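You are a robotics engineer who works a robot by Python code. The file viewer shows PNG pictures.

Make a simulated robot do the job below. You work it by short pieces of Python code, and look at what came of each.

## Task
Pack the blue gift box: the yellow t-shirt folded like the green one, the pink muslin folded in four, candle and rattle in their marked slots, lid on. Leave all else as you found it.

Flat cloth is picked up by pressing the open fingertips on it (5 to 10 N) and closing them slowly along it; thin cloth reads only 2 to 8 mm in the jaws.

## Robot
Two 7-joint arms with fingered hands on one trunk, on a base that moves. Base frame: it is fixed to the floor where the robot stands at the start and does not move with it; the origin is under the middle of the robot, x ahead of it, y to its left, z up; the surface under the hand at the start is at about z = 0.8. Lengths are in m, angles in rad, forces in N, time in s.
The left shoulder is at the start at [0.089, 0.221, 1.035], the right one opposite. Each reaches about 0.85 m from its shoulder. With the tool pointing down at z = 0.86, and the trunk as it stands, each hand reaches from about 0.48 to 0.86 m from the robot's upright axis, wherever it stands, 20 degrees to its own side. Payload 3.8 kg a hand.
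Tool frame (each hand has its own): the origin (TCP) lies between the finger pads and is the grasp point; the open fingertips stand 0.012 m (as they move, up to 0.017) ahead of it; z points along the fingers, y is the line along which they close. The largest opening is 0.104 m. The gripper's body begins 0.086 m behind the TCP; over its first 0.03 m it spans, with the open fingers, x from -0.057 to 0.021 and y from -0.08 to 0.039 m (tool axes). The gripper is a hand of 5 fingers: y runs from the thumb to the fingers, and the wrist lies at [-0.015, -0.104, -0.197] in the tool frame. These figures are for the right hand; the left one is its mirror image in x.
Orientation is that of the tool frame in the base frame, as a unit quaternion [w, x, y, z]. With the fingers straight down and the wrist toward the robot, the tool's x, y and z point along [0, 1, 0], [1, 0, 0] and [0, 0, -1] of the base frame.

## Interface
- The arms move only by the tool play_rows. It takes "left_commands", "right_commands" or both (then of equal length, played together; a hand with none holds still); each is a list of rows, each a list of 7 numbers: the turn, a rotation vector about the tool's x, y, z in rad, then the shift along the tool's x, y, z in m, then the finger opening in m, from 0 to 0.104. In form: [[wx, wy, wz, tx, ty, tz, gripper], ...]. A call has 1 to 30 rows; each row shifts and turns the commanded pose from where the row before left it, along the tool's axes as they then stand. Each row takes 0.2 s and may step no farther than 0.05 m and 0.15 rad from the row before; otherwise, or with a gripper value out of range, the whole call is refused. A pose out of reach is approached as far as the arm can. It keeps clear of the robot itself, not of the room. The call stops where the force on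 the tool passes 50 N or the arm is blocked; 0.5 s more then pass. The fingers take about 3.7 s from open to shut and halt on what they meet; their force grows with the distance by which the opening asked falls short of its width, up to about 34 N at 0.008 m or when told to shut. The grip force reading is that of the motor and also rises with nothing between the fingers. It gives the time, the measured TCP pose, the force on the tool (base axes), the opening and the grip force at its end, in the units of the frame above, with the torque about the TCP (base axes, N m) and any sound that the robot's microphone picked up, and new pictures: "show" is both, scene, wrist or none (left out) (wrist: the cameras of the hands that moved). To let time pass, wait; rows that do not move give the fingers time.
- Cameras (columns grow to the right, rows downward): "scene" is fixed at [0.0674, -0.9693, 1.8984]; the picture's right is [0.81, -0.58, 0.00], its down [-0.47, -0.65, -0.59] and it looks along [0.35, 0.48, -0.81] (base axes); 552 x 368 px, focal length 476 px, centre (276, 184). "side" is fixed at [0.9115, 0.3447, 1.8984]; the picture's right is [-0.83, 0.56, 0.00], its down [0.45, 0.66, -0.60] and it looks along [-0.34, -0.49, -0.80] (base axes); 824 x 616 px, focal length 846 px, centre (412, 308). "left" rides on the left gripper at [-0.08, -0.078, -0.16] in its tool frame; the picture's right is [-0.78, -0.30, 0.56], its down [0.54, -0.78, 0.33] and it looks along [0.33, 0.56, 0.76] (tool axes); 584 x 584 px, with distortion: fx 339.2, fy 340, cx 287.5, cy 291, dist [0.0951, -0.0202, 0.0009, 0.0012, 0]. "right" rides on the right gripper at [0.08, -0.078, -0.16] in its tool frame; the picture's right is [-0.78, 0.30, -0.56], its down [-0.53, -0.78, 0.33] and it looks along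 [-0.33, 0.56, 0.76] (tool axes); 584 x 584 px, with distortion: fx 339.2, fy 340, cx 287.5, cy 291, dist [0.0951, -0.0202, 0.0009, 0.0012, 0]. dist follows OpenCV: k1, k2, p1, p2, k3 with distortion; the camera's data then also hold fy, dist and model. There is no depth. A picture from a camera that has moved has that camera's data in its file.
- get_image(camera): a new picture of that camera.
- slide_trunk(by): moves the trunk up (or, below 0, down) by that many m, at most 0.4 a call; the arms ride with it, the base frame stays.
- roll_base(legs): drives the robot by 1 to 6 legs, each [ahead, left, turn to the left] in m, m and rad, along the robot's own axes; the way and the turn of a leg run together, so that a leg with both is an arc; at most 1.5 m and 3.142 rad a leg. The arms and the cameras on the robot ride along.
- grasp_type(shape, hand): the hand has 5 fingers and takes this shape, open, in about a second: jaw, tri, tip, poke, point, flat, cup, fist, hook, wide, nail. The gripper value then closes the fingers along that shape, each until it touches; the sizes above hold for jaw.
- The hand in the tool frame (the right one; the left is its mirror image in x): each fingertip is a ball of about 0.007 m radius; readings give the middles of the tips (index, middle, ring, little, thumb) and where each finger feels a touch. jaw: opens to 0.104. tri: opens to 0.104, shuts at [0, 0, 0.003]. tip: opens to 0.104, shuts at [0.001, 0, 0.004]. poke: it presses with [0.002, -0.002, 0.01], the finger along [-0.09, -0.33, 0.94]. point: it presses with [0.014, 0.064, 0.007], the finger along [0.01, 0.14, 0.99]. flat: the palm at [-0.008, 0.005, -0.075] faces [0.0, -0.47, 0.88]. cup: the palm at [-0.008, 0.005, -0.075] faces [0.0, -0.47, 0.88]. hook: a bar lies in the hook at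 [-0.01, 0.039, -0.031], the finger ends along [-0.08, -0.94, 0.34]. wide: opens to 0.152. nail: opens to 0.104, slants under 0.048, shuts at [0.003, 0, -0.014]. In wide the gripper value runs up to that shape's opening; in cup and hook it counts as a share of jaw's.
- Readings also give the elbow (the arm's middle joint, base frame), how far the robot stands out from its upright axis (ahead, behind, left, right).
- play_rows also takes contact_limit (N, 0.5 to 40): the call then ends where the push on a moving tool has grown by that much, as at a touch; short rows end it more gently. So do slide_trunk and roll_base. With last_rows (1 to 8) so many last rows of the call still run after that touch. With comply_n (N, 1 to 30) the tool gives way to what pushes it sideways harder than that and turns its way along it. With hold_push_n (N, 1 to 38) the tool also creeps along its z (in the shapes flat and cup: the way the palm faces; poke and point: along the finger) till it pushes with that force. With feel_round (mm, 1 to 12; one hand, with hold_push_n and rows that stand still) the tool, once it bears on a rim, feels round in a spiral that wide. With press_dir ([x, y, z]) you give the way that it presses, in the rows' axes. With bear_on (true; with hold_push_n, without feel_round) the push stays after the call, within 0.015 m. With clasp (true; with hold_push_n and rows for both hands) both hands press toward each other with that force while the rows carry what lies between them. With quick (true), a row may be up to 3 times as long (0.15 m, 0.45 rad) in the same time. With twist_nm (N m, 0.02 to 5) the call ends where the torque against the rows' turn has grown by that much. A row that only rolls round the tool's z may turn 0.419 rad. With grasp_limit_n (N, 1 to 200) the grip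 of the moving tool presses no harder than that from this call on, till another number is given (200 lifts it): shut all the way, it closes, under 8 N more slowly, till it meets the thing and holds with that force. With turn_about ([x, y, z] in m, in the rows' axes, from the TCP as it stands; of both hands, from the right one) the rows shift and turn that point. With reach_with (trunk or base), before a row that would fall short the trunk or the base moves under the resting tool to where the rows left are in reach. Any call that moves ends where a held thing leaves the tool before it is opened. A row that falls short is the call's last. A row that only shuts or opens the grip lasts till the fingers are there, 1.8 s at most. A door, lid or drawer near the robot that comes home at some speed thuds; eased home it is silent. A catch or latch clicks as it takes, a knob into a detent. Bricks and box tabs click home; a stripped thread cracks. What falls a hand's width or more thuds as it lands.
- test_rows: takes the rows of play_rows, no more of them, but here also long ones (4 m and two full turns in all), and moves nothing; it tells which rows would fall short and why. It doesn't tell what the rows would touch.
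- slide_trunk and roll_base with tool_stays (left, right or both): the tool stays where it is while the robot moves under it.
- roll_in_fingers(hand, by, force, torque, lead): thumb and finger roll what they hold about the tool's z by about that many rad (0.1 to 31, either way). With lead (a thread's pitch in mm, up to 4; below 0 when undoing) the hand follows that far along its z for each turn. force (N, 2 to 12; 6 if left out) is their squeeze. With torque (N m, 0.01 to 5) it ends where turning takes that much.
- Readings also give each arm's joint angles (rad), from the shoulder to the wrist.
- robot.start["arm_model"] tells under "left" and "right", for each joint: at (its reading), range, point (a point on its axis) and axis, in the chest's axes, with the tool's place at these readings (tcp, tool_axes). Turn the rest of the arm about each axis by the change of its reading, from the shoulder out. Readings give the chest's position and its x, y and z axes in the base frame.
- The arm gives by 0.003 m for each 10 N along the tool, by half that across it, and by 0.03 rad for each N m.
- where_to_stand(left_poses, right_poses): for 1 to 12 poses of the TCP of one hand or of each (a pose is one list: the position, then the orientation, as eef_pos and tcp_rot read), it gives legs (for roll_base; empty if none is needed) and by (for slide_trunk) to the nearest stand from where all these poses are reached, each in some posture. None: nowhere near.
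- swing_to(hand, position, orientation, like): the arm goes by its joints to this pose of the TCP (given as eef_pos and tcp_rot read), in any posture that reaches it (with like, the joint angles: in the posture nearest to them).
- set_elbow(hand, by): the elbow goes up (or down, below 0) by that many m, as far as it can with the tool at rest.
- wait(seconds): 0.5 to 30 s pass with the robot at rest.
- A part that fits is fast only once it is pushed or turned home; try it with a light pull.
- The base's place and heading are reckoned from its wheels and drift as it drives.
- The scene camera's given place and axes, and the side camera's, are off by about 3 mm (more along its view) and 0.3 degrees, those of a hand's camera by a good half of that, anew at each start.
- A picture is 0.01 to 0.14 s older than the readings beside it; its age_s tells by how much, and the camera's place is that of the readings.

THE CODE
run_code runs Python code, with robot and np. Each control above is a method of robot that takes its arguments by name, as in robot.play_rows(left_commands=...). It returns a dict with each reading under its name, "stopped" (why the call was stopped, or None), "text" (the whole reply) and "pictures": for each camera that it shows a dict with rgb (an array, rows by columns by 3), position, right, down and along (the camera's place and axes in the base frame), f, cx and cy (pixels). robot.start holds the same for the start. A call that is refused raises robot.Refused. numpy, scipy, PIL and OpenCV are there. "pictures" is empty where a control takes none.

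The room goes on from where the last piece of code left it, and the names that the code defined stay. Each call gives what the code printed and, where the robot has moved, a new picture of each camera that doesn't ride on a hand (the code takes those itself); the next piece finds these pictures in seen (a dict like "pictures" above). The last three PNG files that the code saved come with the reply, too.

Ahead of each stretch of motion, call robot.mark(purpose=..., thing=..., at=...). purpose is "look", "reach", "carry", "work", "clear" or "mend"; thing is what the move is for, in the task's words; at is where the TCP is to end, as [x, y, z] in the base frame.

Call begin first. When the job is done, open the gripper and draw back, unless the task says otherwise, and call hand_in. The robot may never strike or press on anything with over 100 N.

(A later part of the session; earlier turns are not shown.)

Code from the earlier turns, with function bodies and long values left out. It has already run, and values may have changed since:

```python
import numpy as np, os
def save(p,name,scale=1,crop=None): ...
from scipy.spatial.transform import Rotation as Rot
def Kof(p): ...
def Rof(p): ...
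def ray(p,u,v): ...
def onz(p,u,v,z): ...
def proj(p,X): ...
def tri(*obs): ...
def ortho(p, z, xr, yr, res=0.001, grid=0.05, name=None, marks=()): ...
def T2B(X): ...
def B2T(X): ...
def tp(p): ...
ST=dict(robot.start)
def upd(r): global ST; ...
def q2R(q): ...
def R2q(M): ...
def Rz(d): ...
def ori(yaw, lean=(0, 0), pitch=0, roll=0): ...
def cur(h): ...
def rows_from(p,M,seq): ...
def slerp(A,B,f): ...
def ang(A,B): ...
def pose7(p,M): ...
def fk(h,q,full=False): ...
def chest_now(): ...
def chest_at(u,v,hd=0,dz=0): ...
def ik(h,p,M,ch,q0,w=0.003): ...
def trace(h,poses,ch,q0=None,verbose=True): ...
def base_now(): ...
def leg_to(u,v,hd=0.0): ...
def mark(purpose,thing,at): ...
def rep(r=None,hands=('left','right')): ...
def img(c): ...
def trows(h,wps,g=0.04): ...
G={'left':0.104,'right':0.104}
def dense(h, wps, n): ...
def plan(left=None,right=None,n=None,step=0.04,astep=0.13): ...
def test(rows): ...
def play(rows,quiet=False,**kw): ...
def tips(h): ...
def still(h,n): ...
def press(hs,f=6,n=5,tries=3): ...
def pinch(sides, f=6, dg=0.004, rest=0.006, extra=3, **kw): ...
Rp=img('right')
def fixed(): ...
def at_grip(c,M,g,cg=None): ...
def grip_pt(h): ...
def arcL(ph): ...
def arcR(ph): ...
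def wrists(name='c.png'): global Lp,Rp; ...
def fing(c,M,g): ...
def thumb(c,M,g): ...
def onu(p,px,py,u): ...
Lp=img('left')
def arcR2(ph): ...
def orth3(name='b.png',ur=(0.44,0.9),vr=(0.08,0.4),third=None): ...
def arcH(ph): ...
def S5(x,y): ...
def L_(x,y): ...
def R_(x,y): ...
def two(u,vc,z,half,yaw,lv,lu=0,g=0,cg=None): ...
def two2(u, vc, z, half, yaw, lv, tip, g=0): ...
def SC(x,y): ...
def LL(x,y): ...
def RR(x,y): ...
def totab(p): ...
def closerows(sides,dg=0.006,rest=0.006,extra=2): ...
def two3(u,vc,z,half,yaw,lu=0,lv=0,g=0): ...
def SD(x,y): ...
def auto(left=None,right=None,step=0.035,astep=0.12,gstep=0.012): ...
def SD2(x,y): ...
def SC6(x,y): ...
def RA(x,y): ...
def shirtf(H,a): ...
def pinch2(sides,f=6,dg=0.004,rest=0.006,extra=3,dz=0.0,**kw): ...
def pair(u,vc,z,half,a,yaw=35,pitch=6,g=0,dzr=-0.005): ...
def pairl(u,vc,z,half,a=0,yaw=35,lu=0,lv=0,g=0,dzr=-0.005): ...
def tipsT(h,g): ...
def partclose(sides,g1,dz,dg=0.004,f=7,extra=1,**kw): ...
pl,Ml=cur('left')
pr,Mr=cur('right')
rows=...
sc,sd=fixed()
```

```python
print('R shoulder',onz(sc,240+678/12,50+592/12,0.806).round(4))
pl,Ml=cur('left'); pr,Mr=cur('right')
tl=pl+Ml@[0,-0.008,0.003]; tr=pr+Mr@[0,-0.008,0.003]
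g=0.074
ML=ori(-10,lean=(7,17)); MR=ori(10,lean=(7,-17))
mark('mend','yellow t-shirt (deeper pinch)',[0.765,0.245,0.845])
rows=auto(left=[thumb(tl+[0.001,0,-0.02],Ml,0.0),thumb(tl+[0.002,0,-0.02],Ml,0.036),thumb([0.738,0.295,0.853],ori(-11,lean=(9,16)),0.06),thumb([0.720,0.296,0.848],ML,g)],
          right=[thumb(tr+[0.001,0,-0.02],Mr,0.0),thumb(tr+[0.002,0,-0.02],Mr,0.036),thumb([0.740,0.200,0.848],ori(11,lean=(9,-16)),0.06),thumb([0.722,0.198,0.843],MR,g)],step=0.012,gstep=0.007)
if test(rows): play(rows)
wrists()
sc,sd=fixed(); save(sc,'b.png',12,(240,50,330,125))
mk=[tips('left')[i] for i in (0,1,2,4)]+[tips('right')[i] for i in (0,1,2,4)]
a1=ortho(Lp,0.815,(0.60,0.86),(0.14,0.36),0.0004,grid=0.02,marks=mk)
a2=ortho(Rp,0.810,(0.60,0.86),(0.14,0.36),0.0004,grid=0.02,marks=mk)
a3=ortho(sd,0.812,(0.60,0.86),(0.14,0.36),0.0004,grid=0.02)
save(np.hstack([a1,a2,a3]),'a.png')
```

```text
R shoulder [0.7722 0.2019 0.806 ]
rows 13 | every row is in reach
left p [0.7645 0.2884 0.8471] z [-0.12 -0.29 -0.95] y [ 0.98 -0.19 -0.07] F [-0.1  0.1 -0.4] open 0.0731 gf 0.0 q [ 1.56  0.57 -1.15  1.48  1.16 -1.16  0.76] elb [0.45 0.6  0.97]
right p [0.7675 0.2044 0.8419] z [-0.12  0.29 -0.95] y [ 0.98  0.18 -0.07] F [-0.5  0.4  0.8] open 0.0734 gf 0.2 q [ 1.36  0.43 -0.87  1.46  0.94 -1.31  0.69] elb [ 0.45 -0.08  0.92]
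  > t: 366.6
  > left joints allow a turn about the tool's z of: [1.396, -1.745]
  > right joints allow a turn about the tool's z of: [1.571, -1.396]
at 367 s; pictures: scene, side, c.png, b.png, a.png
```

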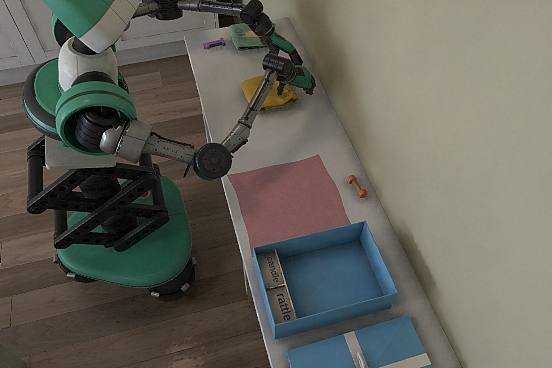

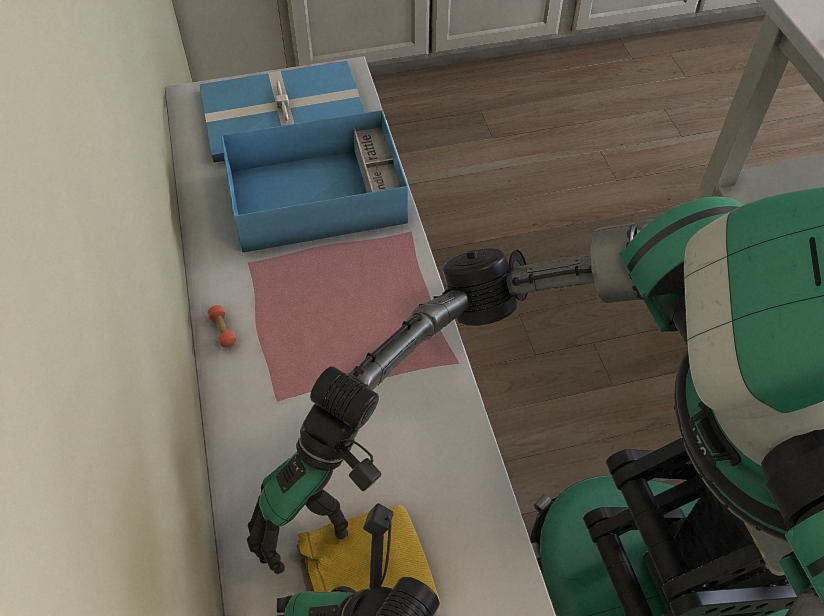

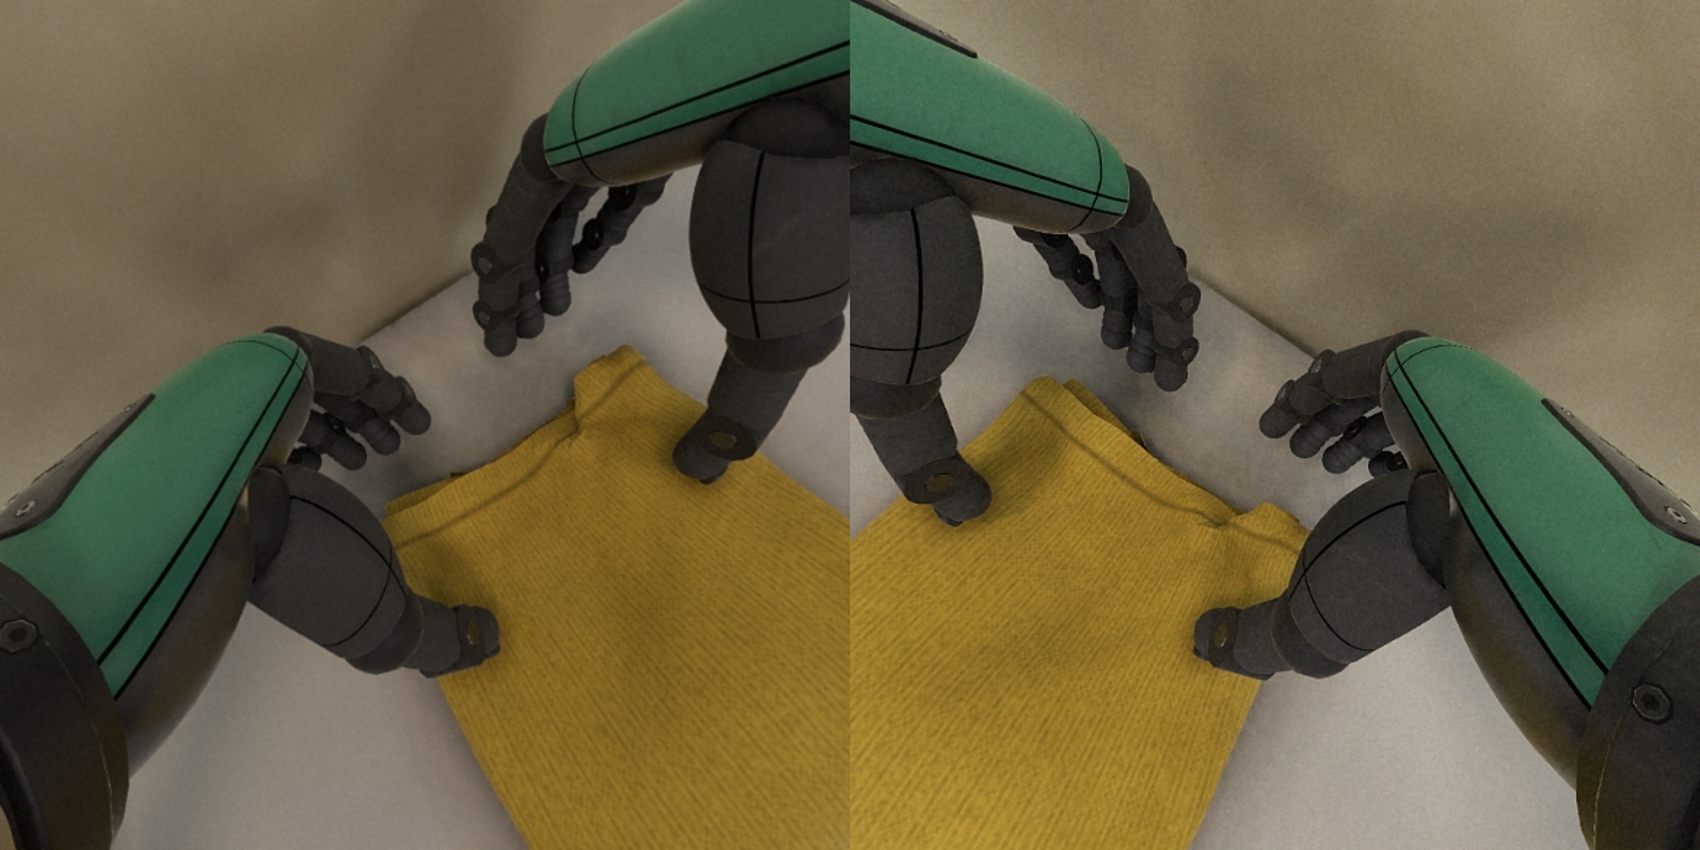

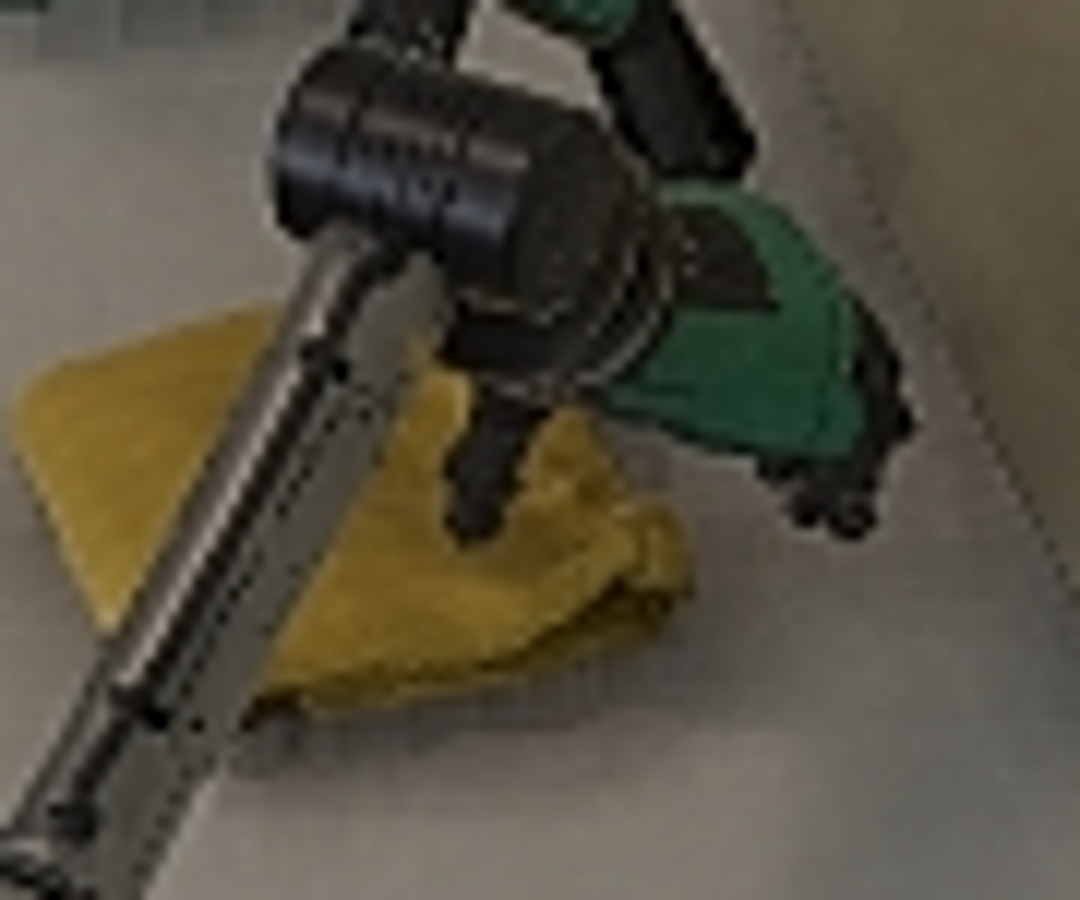

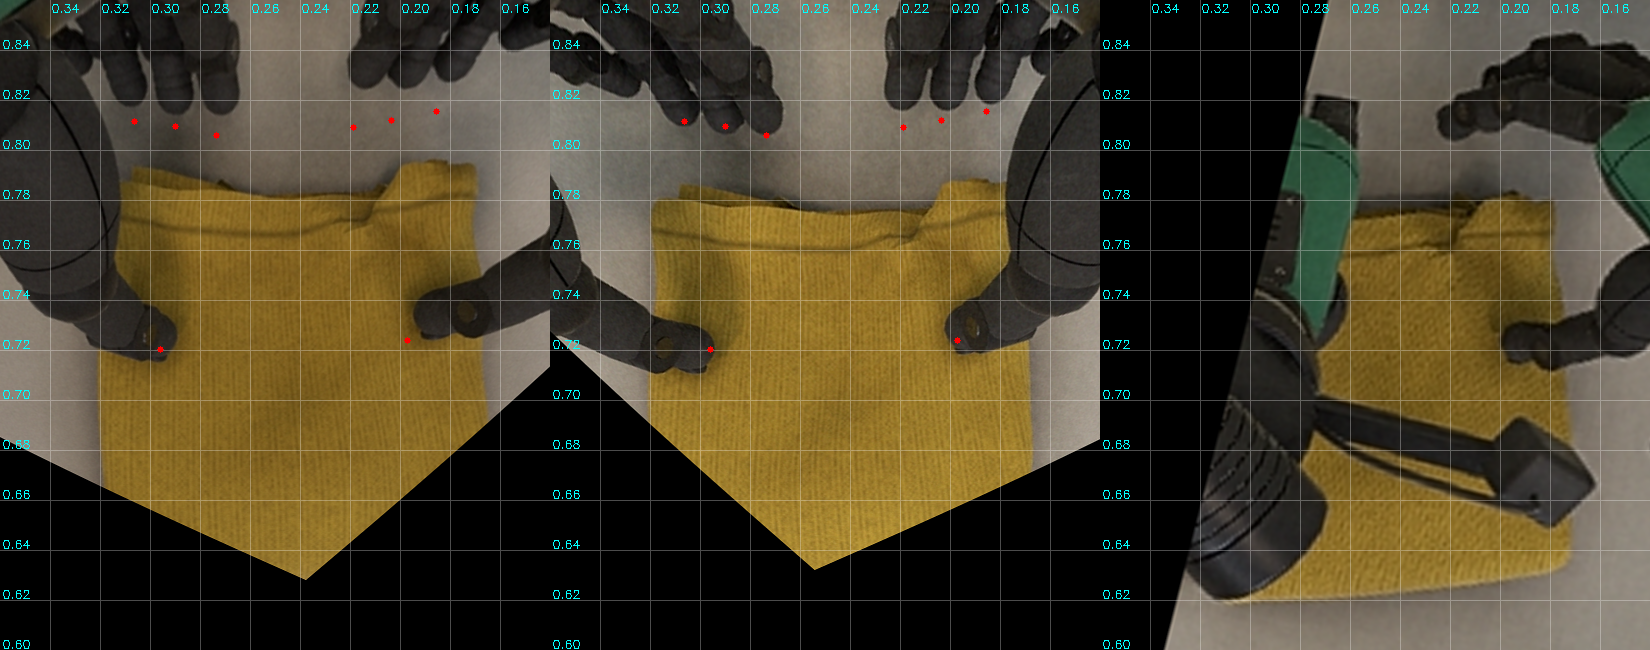

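```python
g=0.070
def ringz(h,w): return (w[0]+w[1]@tipsT(h,w[2])[2])[2]
wl=thumb([0.716,0.297,0.83],ML,g); wr=thumb([0.718,0.197,0.83],MR,g)
wl=(wl[0]+[0,0,0.8155-ringz('left',wl)],ML,g); wr=(wr[0]+[0,0,0.806-ringz('right',wr)],MR,g)
rows=auto(left=[wl],right=[wr],step=0.008)
play(rows,quiet=True)
press(['left','right'],8,4)
for h in ('left','right'): print(np.round(tips(h),4))
print([ (k_,v_) for k_,v_ in ST.items() if 'touch' in k_])
wrists()
```

```text
left p [0.758  0.2876 0.8229] z [-0.11 -0.29 -0.95] y [ 0.98 -0.18 -0.06] F [0.8 1.  6.8] open 0.0696 gf 0.0 q [ 1.51  0.59 -1.17  1.52  1.1  -1.12  0.8 ] elb [0.44 0.6  0.96]
right p [0.7598 0.2064 0.8139] z [-0.11  0.29 -0.95] y [ 0.98  0.18 -0.06] F [ 0.6 -1.4  6.5] open 0.0708 gf 0.0 q [ 1.3   0.44 -0.88  1.49  0.9  -1.27  0.71] elb [ 0.44 -0.09  0.91]
[[0.7982 0.2731 0.8188]
 [0.8006 0.2895 0.8136]
 [0.8047 0.3048 0.8127]
 [0.8079 0.3233 0.8204]
 [0.7153 0.2945 0.822 ]]
[[0.7995 0.2203 0.8099]
 [0.8021 0.2052 0.8044]
 [0.8072 0.1879 0.8032]
 [0.8101 0.1703 0.8107]
 [0.7175 0.1994 0.8132]]
[('left_touch', [None, None, [0.0316, 0.0442, 0.0061], None, None]), ('right_touch', [None, None, [-0.0307, 0.0441, 0.0071], None, None])]
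at 370 s; pictures: scene, side, c.png
```

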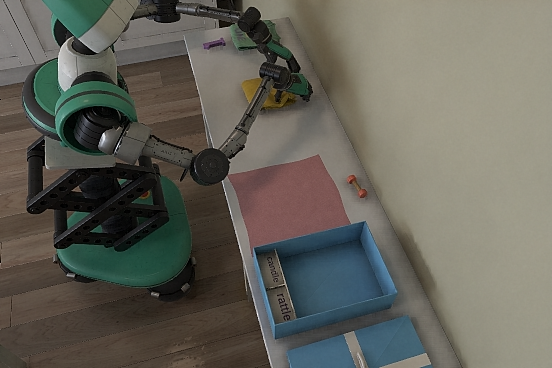

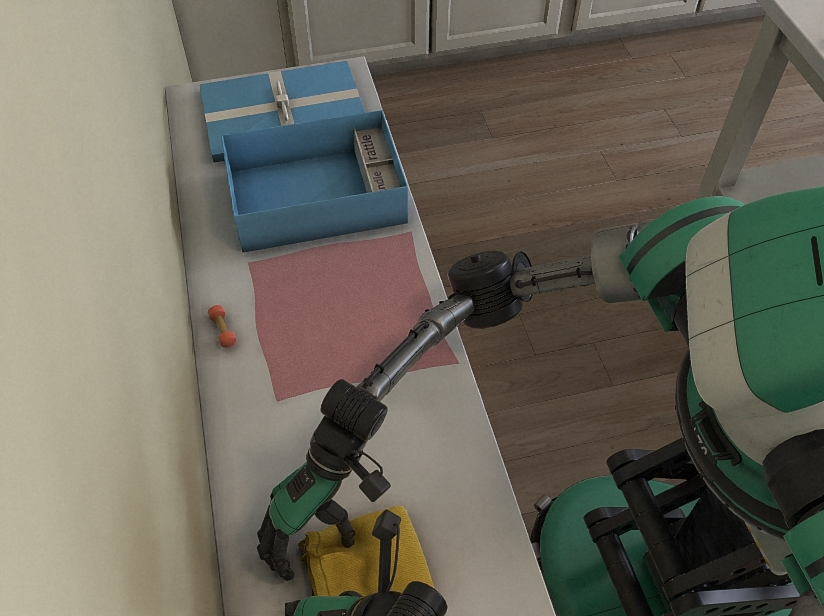

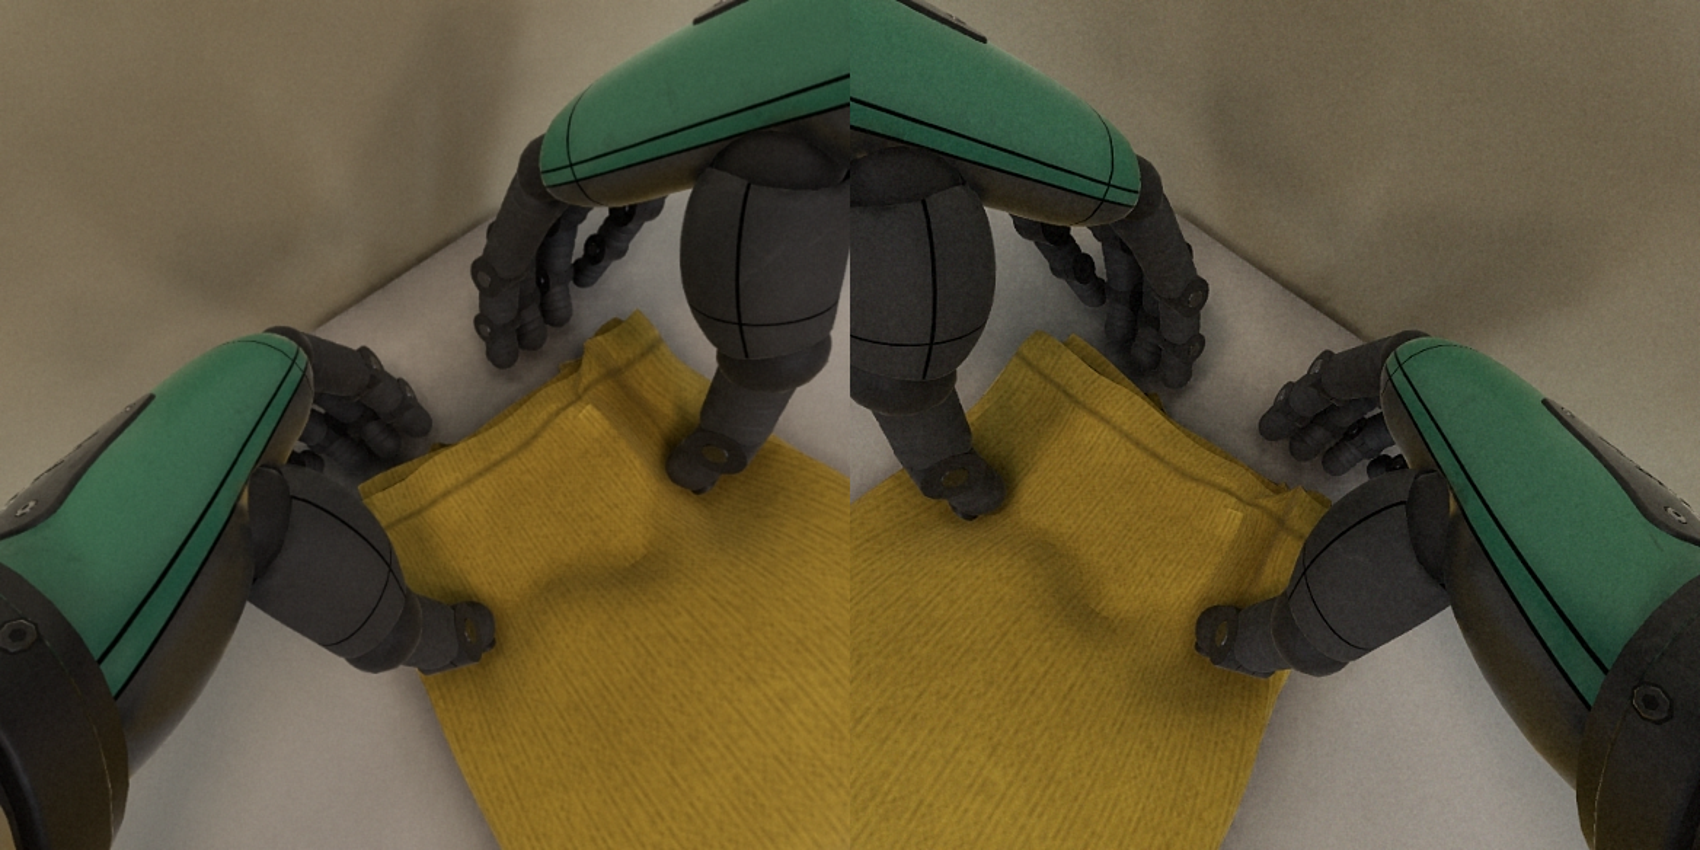

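```python
mark('work','yellow t-shirt (pinch open end)',[0.73,0.245,0.82])
partclose({'left':-1.0,'right':-1.0},0.028,0.003,f=8,extra=0)
for h in ('left','right'): print(np.round(tips(h),4))
wrists()
sc,sd=fixed(); save(sc,'b.png',12,(240,50,330,125)); save(sd,'a.png',5,(240,480,450,616))
```

```text
left p [0.7377 0.2894 0.8212] z [-0.11 -0.29 -0.95] y [ 0.98 -0.18 -0.05] F [ 2.7 -0.6  7.9] open 0.0217 gf 6.2 q [ 1.48  0.64 -1.16  1.62  1.09 -1.13  0.84] elb [0.43 0.61 0.96]
right p [0.7393 0.2049 0.8127] z [-0.11  0.29 -0.95] y [ 0.98  0.18 -0.05] F [2.7 1.2 7.9] open 0.0287 gf 0.0 q [ 1.26  0.49 -0.88  1.6   0.88 -1.28  0.75] elb [ 0.43 -0.1   0.9 ]
  > t: 372.5
  > left_touch: [-, -, [0.0309, 0.0146, 0.0087], -, -]
  > right_touch: [-, -, [-0.0311, 0.021, 0.0073], -, -]
  > left joints allow a turn about the tool's z of: [1.745, -2.094]
  > right joints allow a turn about the tool's z of: [1.92, -1.745]
[[0.7497 0.2804 0.8204]
 [0.7565 0.2962 0.814 ]
 [0.7571 0.3118 0.8122]
 [0.7628 0.3298 0.8186]
 [0.7323 0.2882 0.823 ]]
[[0.7586 0.2154 0.8091]
 [0.7613 0.1997 0.8045]
 [0.7643 0.1828 0.8032]
 [0.7711 0.1661 0.8098]
 [0.7163 0.2012 0.8111]]
at 373 s; pictures: scene, side, c.png, b.png, a.png
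```

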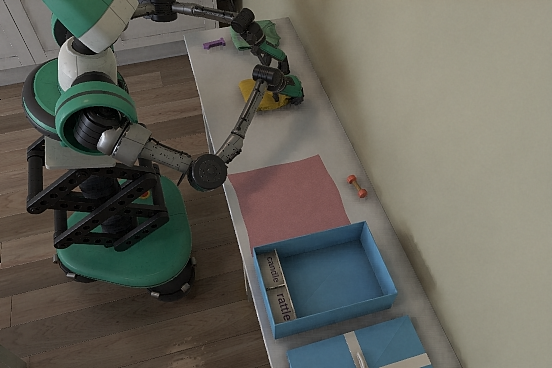

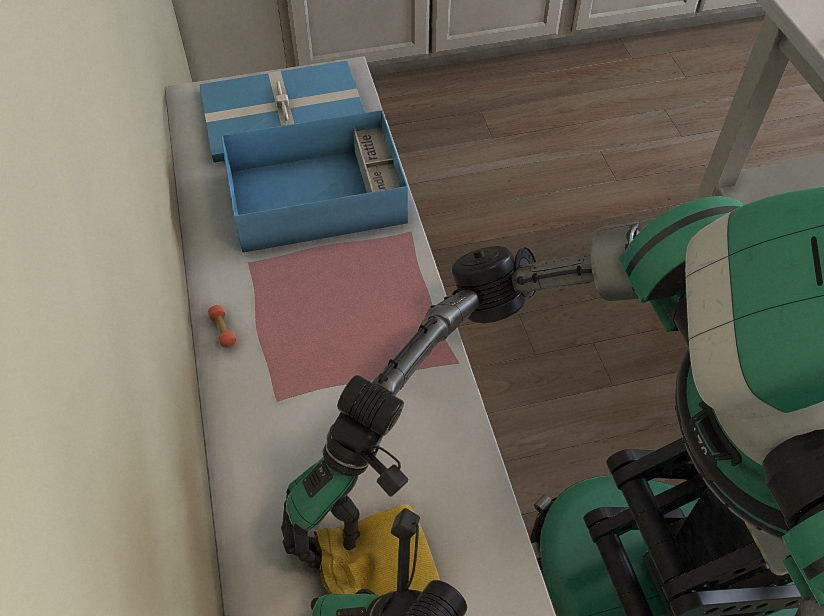

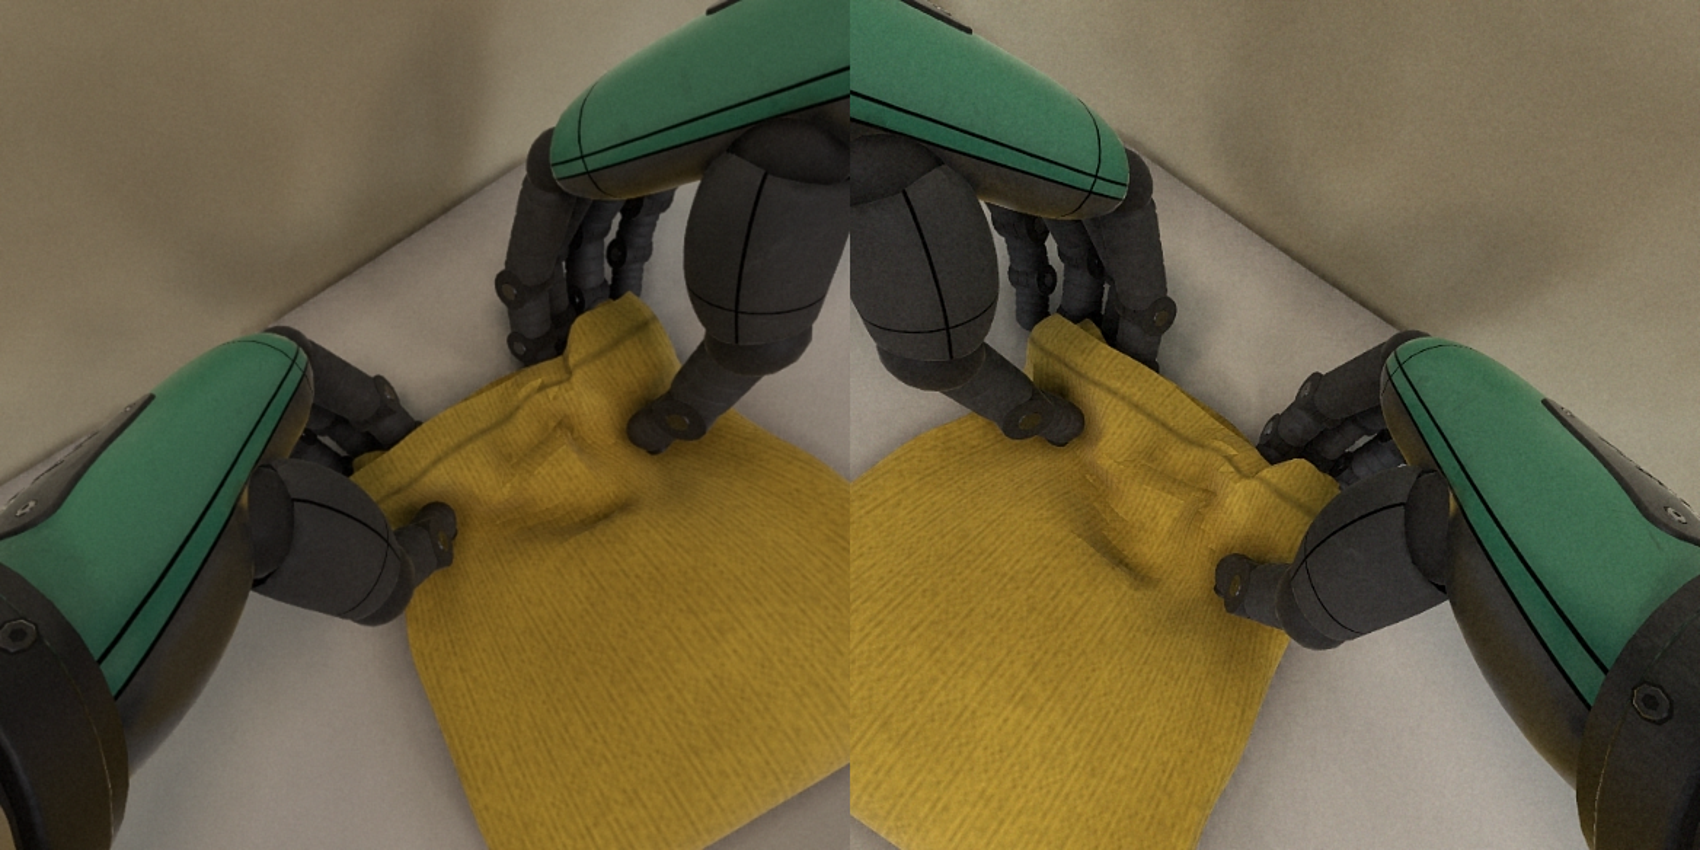

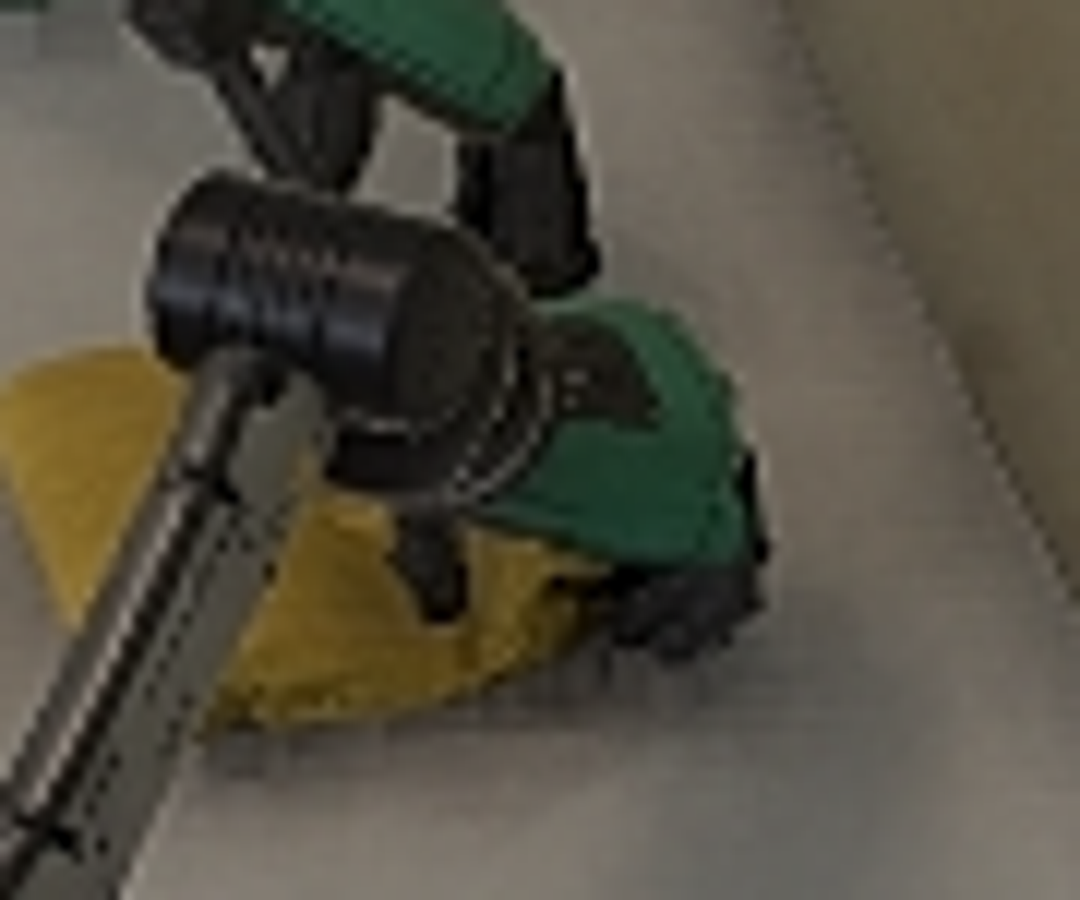

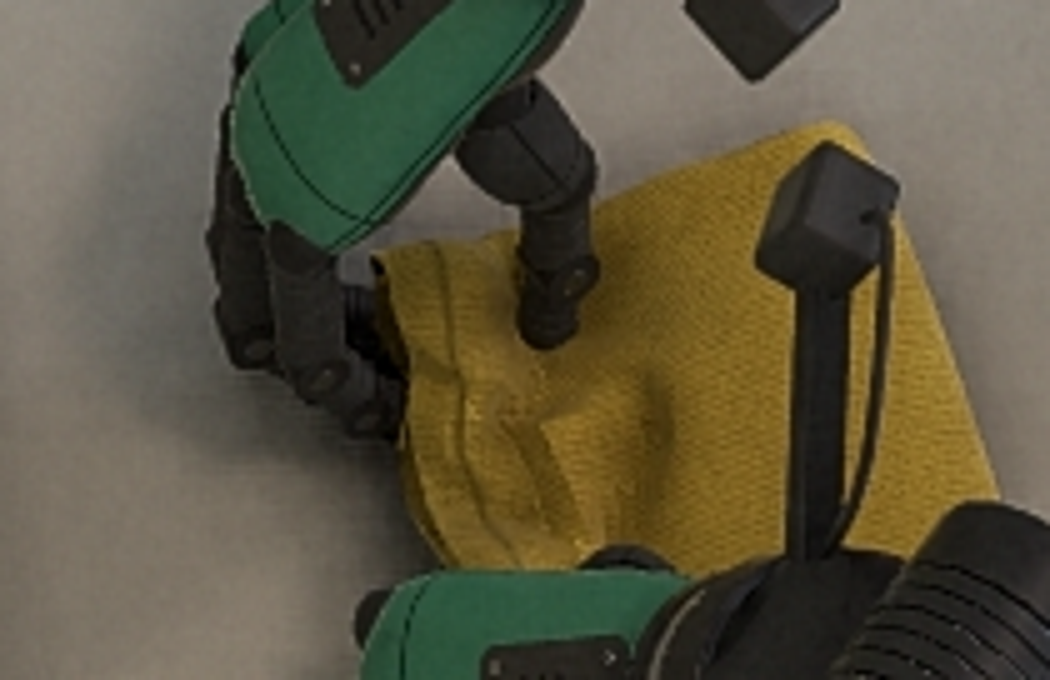

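```python
pinch2({'left':-1.3,'right':-1.3},f=8,dz=0.0015,rest=0.010,grasp_limit_n=22,extra=4)
for h in ('left','right'): print(np.round(tips(h),4))
pl,Ml=cur('left'); pr,Mr=cur('right')
mark('carry','yellow t-shirt',[0.72,0.247,0.855])
rows=auto(left=[(pl+[-0.001,0.0005,0.02],Ml,0),(pl+[-0.006,0.001,0.038],Ml,0)],right=[(pr+[-0.001,-0.0005,0.022],Mr,0),(pr+[-0.006,-0.001,0.042],Mr,0)],step=0.008)
play(rows)
wrists()
sc,sd=fixed(); save(sc,'b.png',12,(235,50,325,125)); save(sd,'a.png',5,(240,480,450,616))
```

```text
left p [0.726  0.2911 0.8202] z [-0.11 -0.29 -0.95] y [ 0.98 -0.18 -0.05] F [ 2.5 -1.   8.5] open 0.0078 gf 21.6 q [ 1.47  0.67 -1.16  1.68  1.08 -1.14  0.87] elb [0.43 0.62 0.96]
right p [0.7271 0.2031 0.8113] z [-0.11  0.29 -0.95] y [ 0.98  0.18 -0.06] F [2.3 1.  8.2] open 0.0093 gf 21.6 q [ 1.24  0.52 -0.87  1.66  0.88 -1.3   0.78] elb [ 0.43 -0.11  0.9 ]
  > t: 375.9
  > left_mean force: [2.17, -1.93, 8.34]
  > left_touch: [-, -, [0.0307, 0.0023, 0.0068], -, -]
  > right_mean force: [2.72, 0.63, 8.0]
  > right_touch: [-, -, [-0.0304, 0.0052, 0.0068], -, -]
  > left joints allow a turn about the tool's z of: [1.92, -2.094]
  > right joints allow a turn about the tool's z of: [2.094, -1.92]
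[[0.7362 0.2833 0.8176]
 [0.7374 0.2982 0.8132]
 [0.7354 0.3163 0.8107]
 [0.7422 0.3342 0.8182]
 [0.7213 0.2913 0.8204]]
[[0.7382 0.2124 0.8087]
 [0.7421 0.1957 0.803 ]
 [0.7387 0.1784 0.8034]
 [0.7441 0.1601 0.8092]
 [0.7216 0.2039 0.8109]]
left p [0.7192 0.2915 0.8527] z [-0.12 -0.3  -0.95] y [ 0.98 -0.18 -0.07] F [ 0.2 -0.6 -0.5] open 0.0049 gf 9.5 q [ 1.51  0.68 -1.12  1.71  1.12 -1.21  0.88] elb [0.43 0.62 0.97]
right p [0.7209 0.2023 0.8484] z [-0.12  0.29 -0.95] y [ 0.98  0.18 -0.07] F [-0.4  1.   0.3] open 0.0067 gf 9.5 q [ 1.29  0.52 -0.84  1.69  0.92 -1.38  0.8 ] elb [ 0.43 -0.11  0.91]
  > t: 377.6
  > left joints allow a turn about the tool's z of: [2.094, -2.094]
  > right joints allow a turn about the tool's z of: [2.094, -1.92]
at 379 s; pictures: scene, side, c.png, b.png, a.png
```

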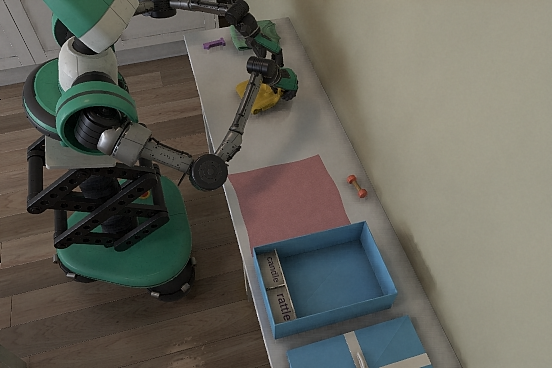

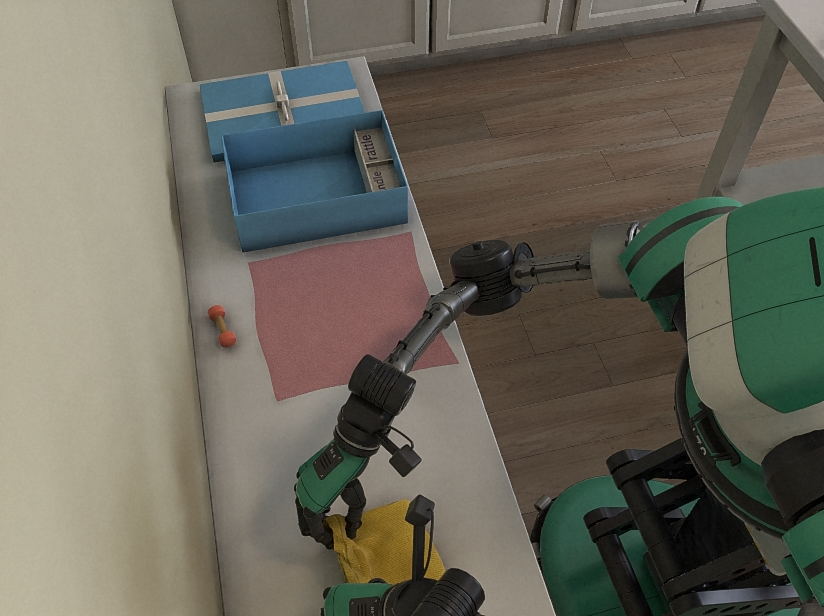

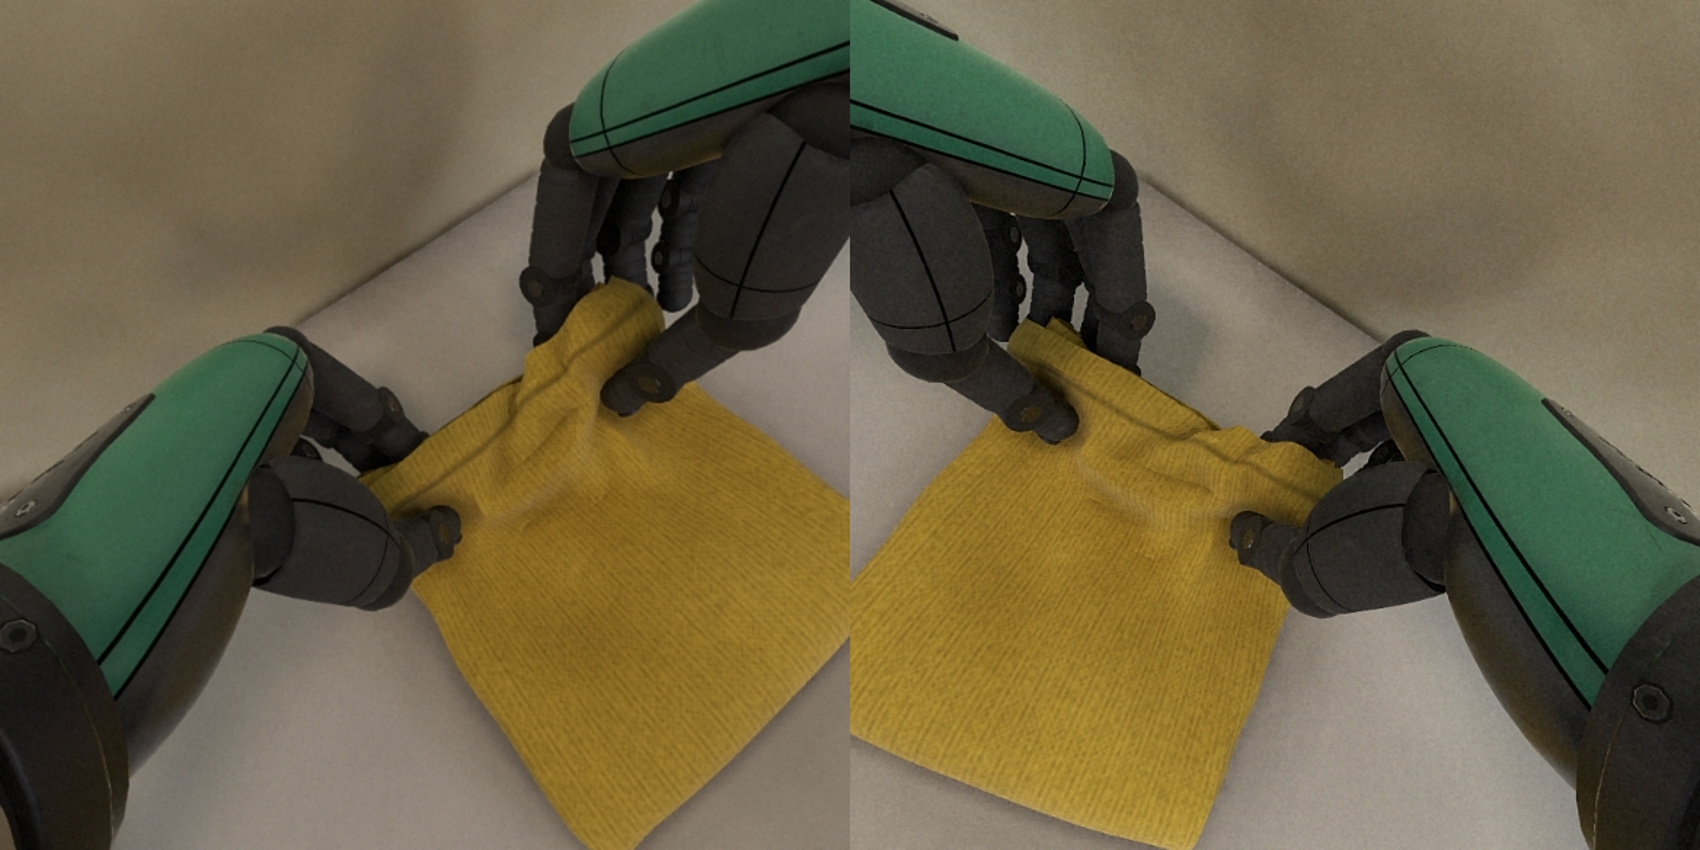

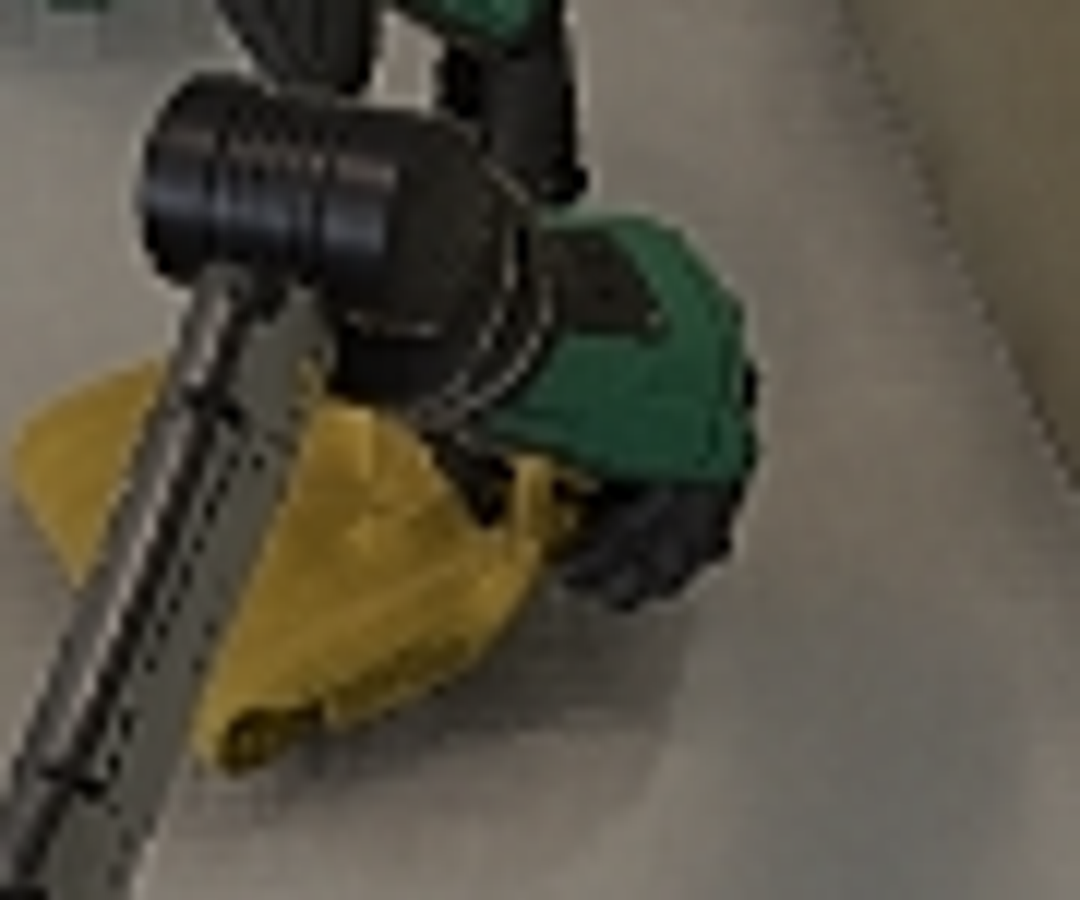

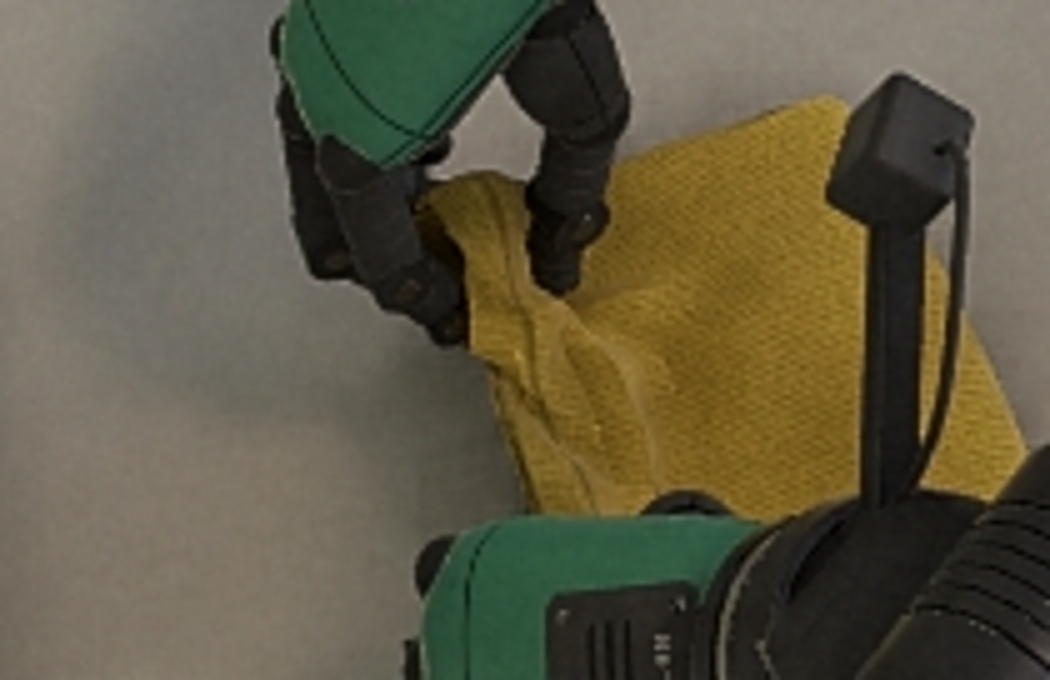

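```python
def pairb(u,vc,z,half,lu,yaw=10,lv=17,g=0,dzr=-0.004):
    Rt=Rot.from_rotvec([0,np.radians(lu),0]).as_matrix()
    return (np.array([u,vc+half,z]),Rt@ori(-yaw,lean=(0,lv)),g),(np.array([u,vc-half,z+dzr]),Rt@ori(yaw,lean=(0,-lv)),g)
mark('carry','yellow t-shirt',[0.665,0.247,1.045])
ws=[pairb(0.70,0.247,0.895,0.045,4),pairb(0.675,0.247,0.945,0.045,-2),pairb(0.665,0.247,1.045,0.045,-22)]
rows=auto(left=[w[0] for w in ws],right=[w[1] for w in ws],step=0.016,astep=0.07)
ws2=[pairb(0.67,0.247,0.95,0.045,-35),pairb(0.66,0.247,0.89,0.045,-40),pairb(0.61,0.247,0.91,0.045,-40)]
for h,i in (('left',0),('right',1)): trace(h,[(w[i][0],w[i][1]) for w in ws+ws2],chest_at(*base_now()))
if test(rows): play(rows)
wrists()
sc,sd=fixed(); save(sc,'b.png',8,(200,0,335,125)); save(sd,'a.png',4,(240,420,500,616))
```

```text
left [0.7   0.292 0.895] err 0.0000 0.000 q [ 1.56  0.72 -1.09  1.83  1.11 -1.28  0.96] elb [0.43 0.63 0.98] wr [0.61 0.38 1.08]
left [0.675 0.292 0.945] err 0.0000 0.000 q [ 1.61  0.77 -1.04  1.98  1.09 -1.33  1.04] elb [0.42 0.65 0.99] wr [0.57 0.38 1.12]
left [0.665 0.292 1.045] err 0.0000 0.000 q [ 1.71  0.82 -0.97  2.15  0.92 -1.32  1.09] elb [0.41 0.66 1.02] wr [0.51 0.38 1.17]
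left [0.67  0.292 0.95 ] err 0.0000 0.000 q [ 1.4   0.94 -1.1   2.34  0.33 -1.08  1.26] elb [0.38 0.68 0.96] wr [0.49 0.38 1.04]
left [0.66  0.292 0.89 ] err 0.0000 0.000 q [ 1.2   0.98 -1.18  2.36 -0.06 -0.99  1.4 ] elb [0.35 0.69 0.93] wr [0.47 0.38 0.96]
left [0.61  0.292 0.91 ] err 0.0228 0.009 q [ 1.24  0.99 -1.19  2.46 -0.02 -1.09  1.4 ] elb [0.35 0.69 0.94] wr [0.44 0.37 0.98]
right [0.7   0.202 0.891] err 0.0000 0.000 q [ 1.33  0.55 -0.81  1.82  0.92 -1.46  0.87] elb [ 0.43 -0.11  0.92] wr [0.61 0.11 1.08]
right [0.675 0.202 0.941] err 0.0000 0.000 q [ 1.37  0.58 -0.77  1.97  0.9  -1.52  0.94] elb [ 0.43 -0.12  0.93] wr [0.57 0.11 1.12]
right [0.665 0.202 1.041] err 0.0000 0.000 q [ 1.47  0.61 -0.72  2.15  0.75 -1.51  0.96] elb [ 0.44 -0.13  0.96] wr [0.51 0.11 1.17]
right [0.67  0.202 0.946] err 0.0000 0.000 q [ 1.13  0.77 -0.85  2.32  0.27 -1.17  1.07] elb [ 0.38 -0.17  0.9 ] wr [0.49 0.11 1.04]
right [0.66  0.202 0.886] err 0.0000 0.000 q [ 0.93  0.82 -0.92  2.34 -0.07 -1.01  1.18] elb [ 0.34 -0.18  0.87] wr [0.47 0.11 0.96]
right [0.61  0.202 0.906] err 0.0170 0.005 q [ 0.93  0.83 -0.93  2.46 -0.07 -1.13  1.18] elb [ 0.34 -0.18  0.87] wr [0.43 0.12 0.98]
rows 13 | every row is in reach
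left p [0.6656 0.2929 1.0442] z [ 0.36 -0.29 -0.89] y [ 0.89 -0.16  0.42] F [ 0.2 -0.8 -0.6] open 0.0049 gf 9.7 q [ 1.7   0.82 -0.96  2.16  0.91 -1.32  1.09] elb [0.41 0.66 1.02]
right p [0.6657 0.2017 1.0403] z [ 0.35  0.3  -0.89] y [0.89 0.17 0.41] F [-0.2  1.3  0. ] open 0.0067 gf 10.6 q [ 1.46  0.61 -0.72  2.14  0.76 -1.5   0.96] elb [ 0.44 -0.13  0.96]
  > t: 382.3
  > left joints allow a turn about the tool's z of: [3.665, -2.094]
  > right joints allow a turn about the tool's z of: [2.094, -3.665]
at 384 s; pictures: scene, side, c.png, b.png, a.png
```

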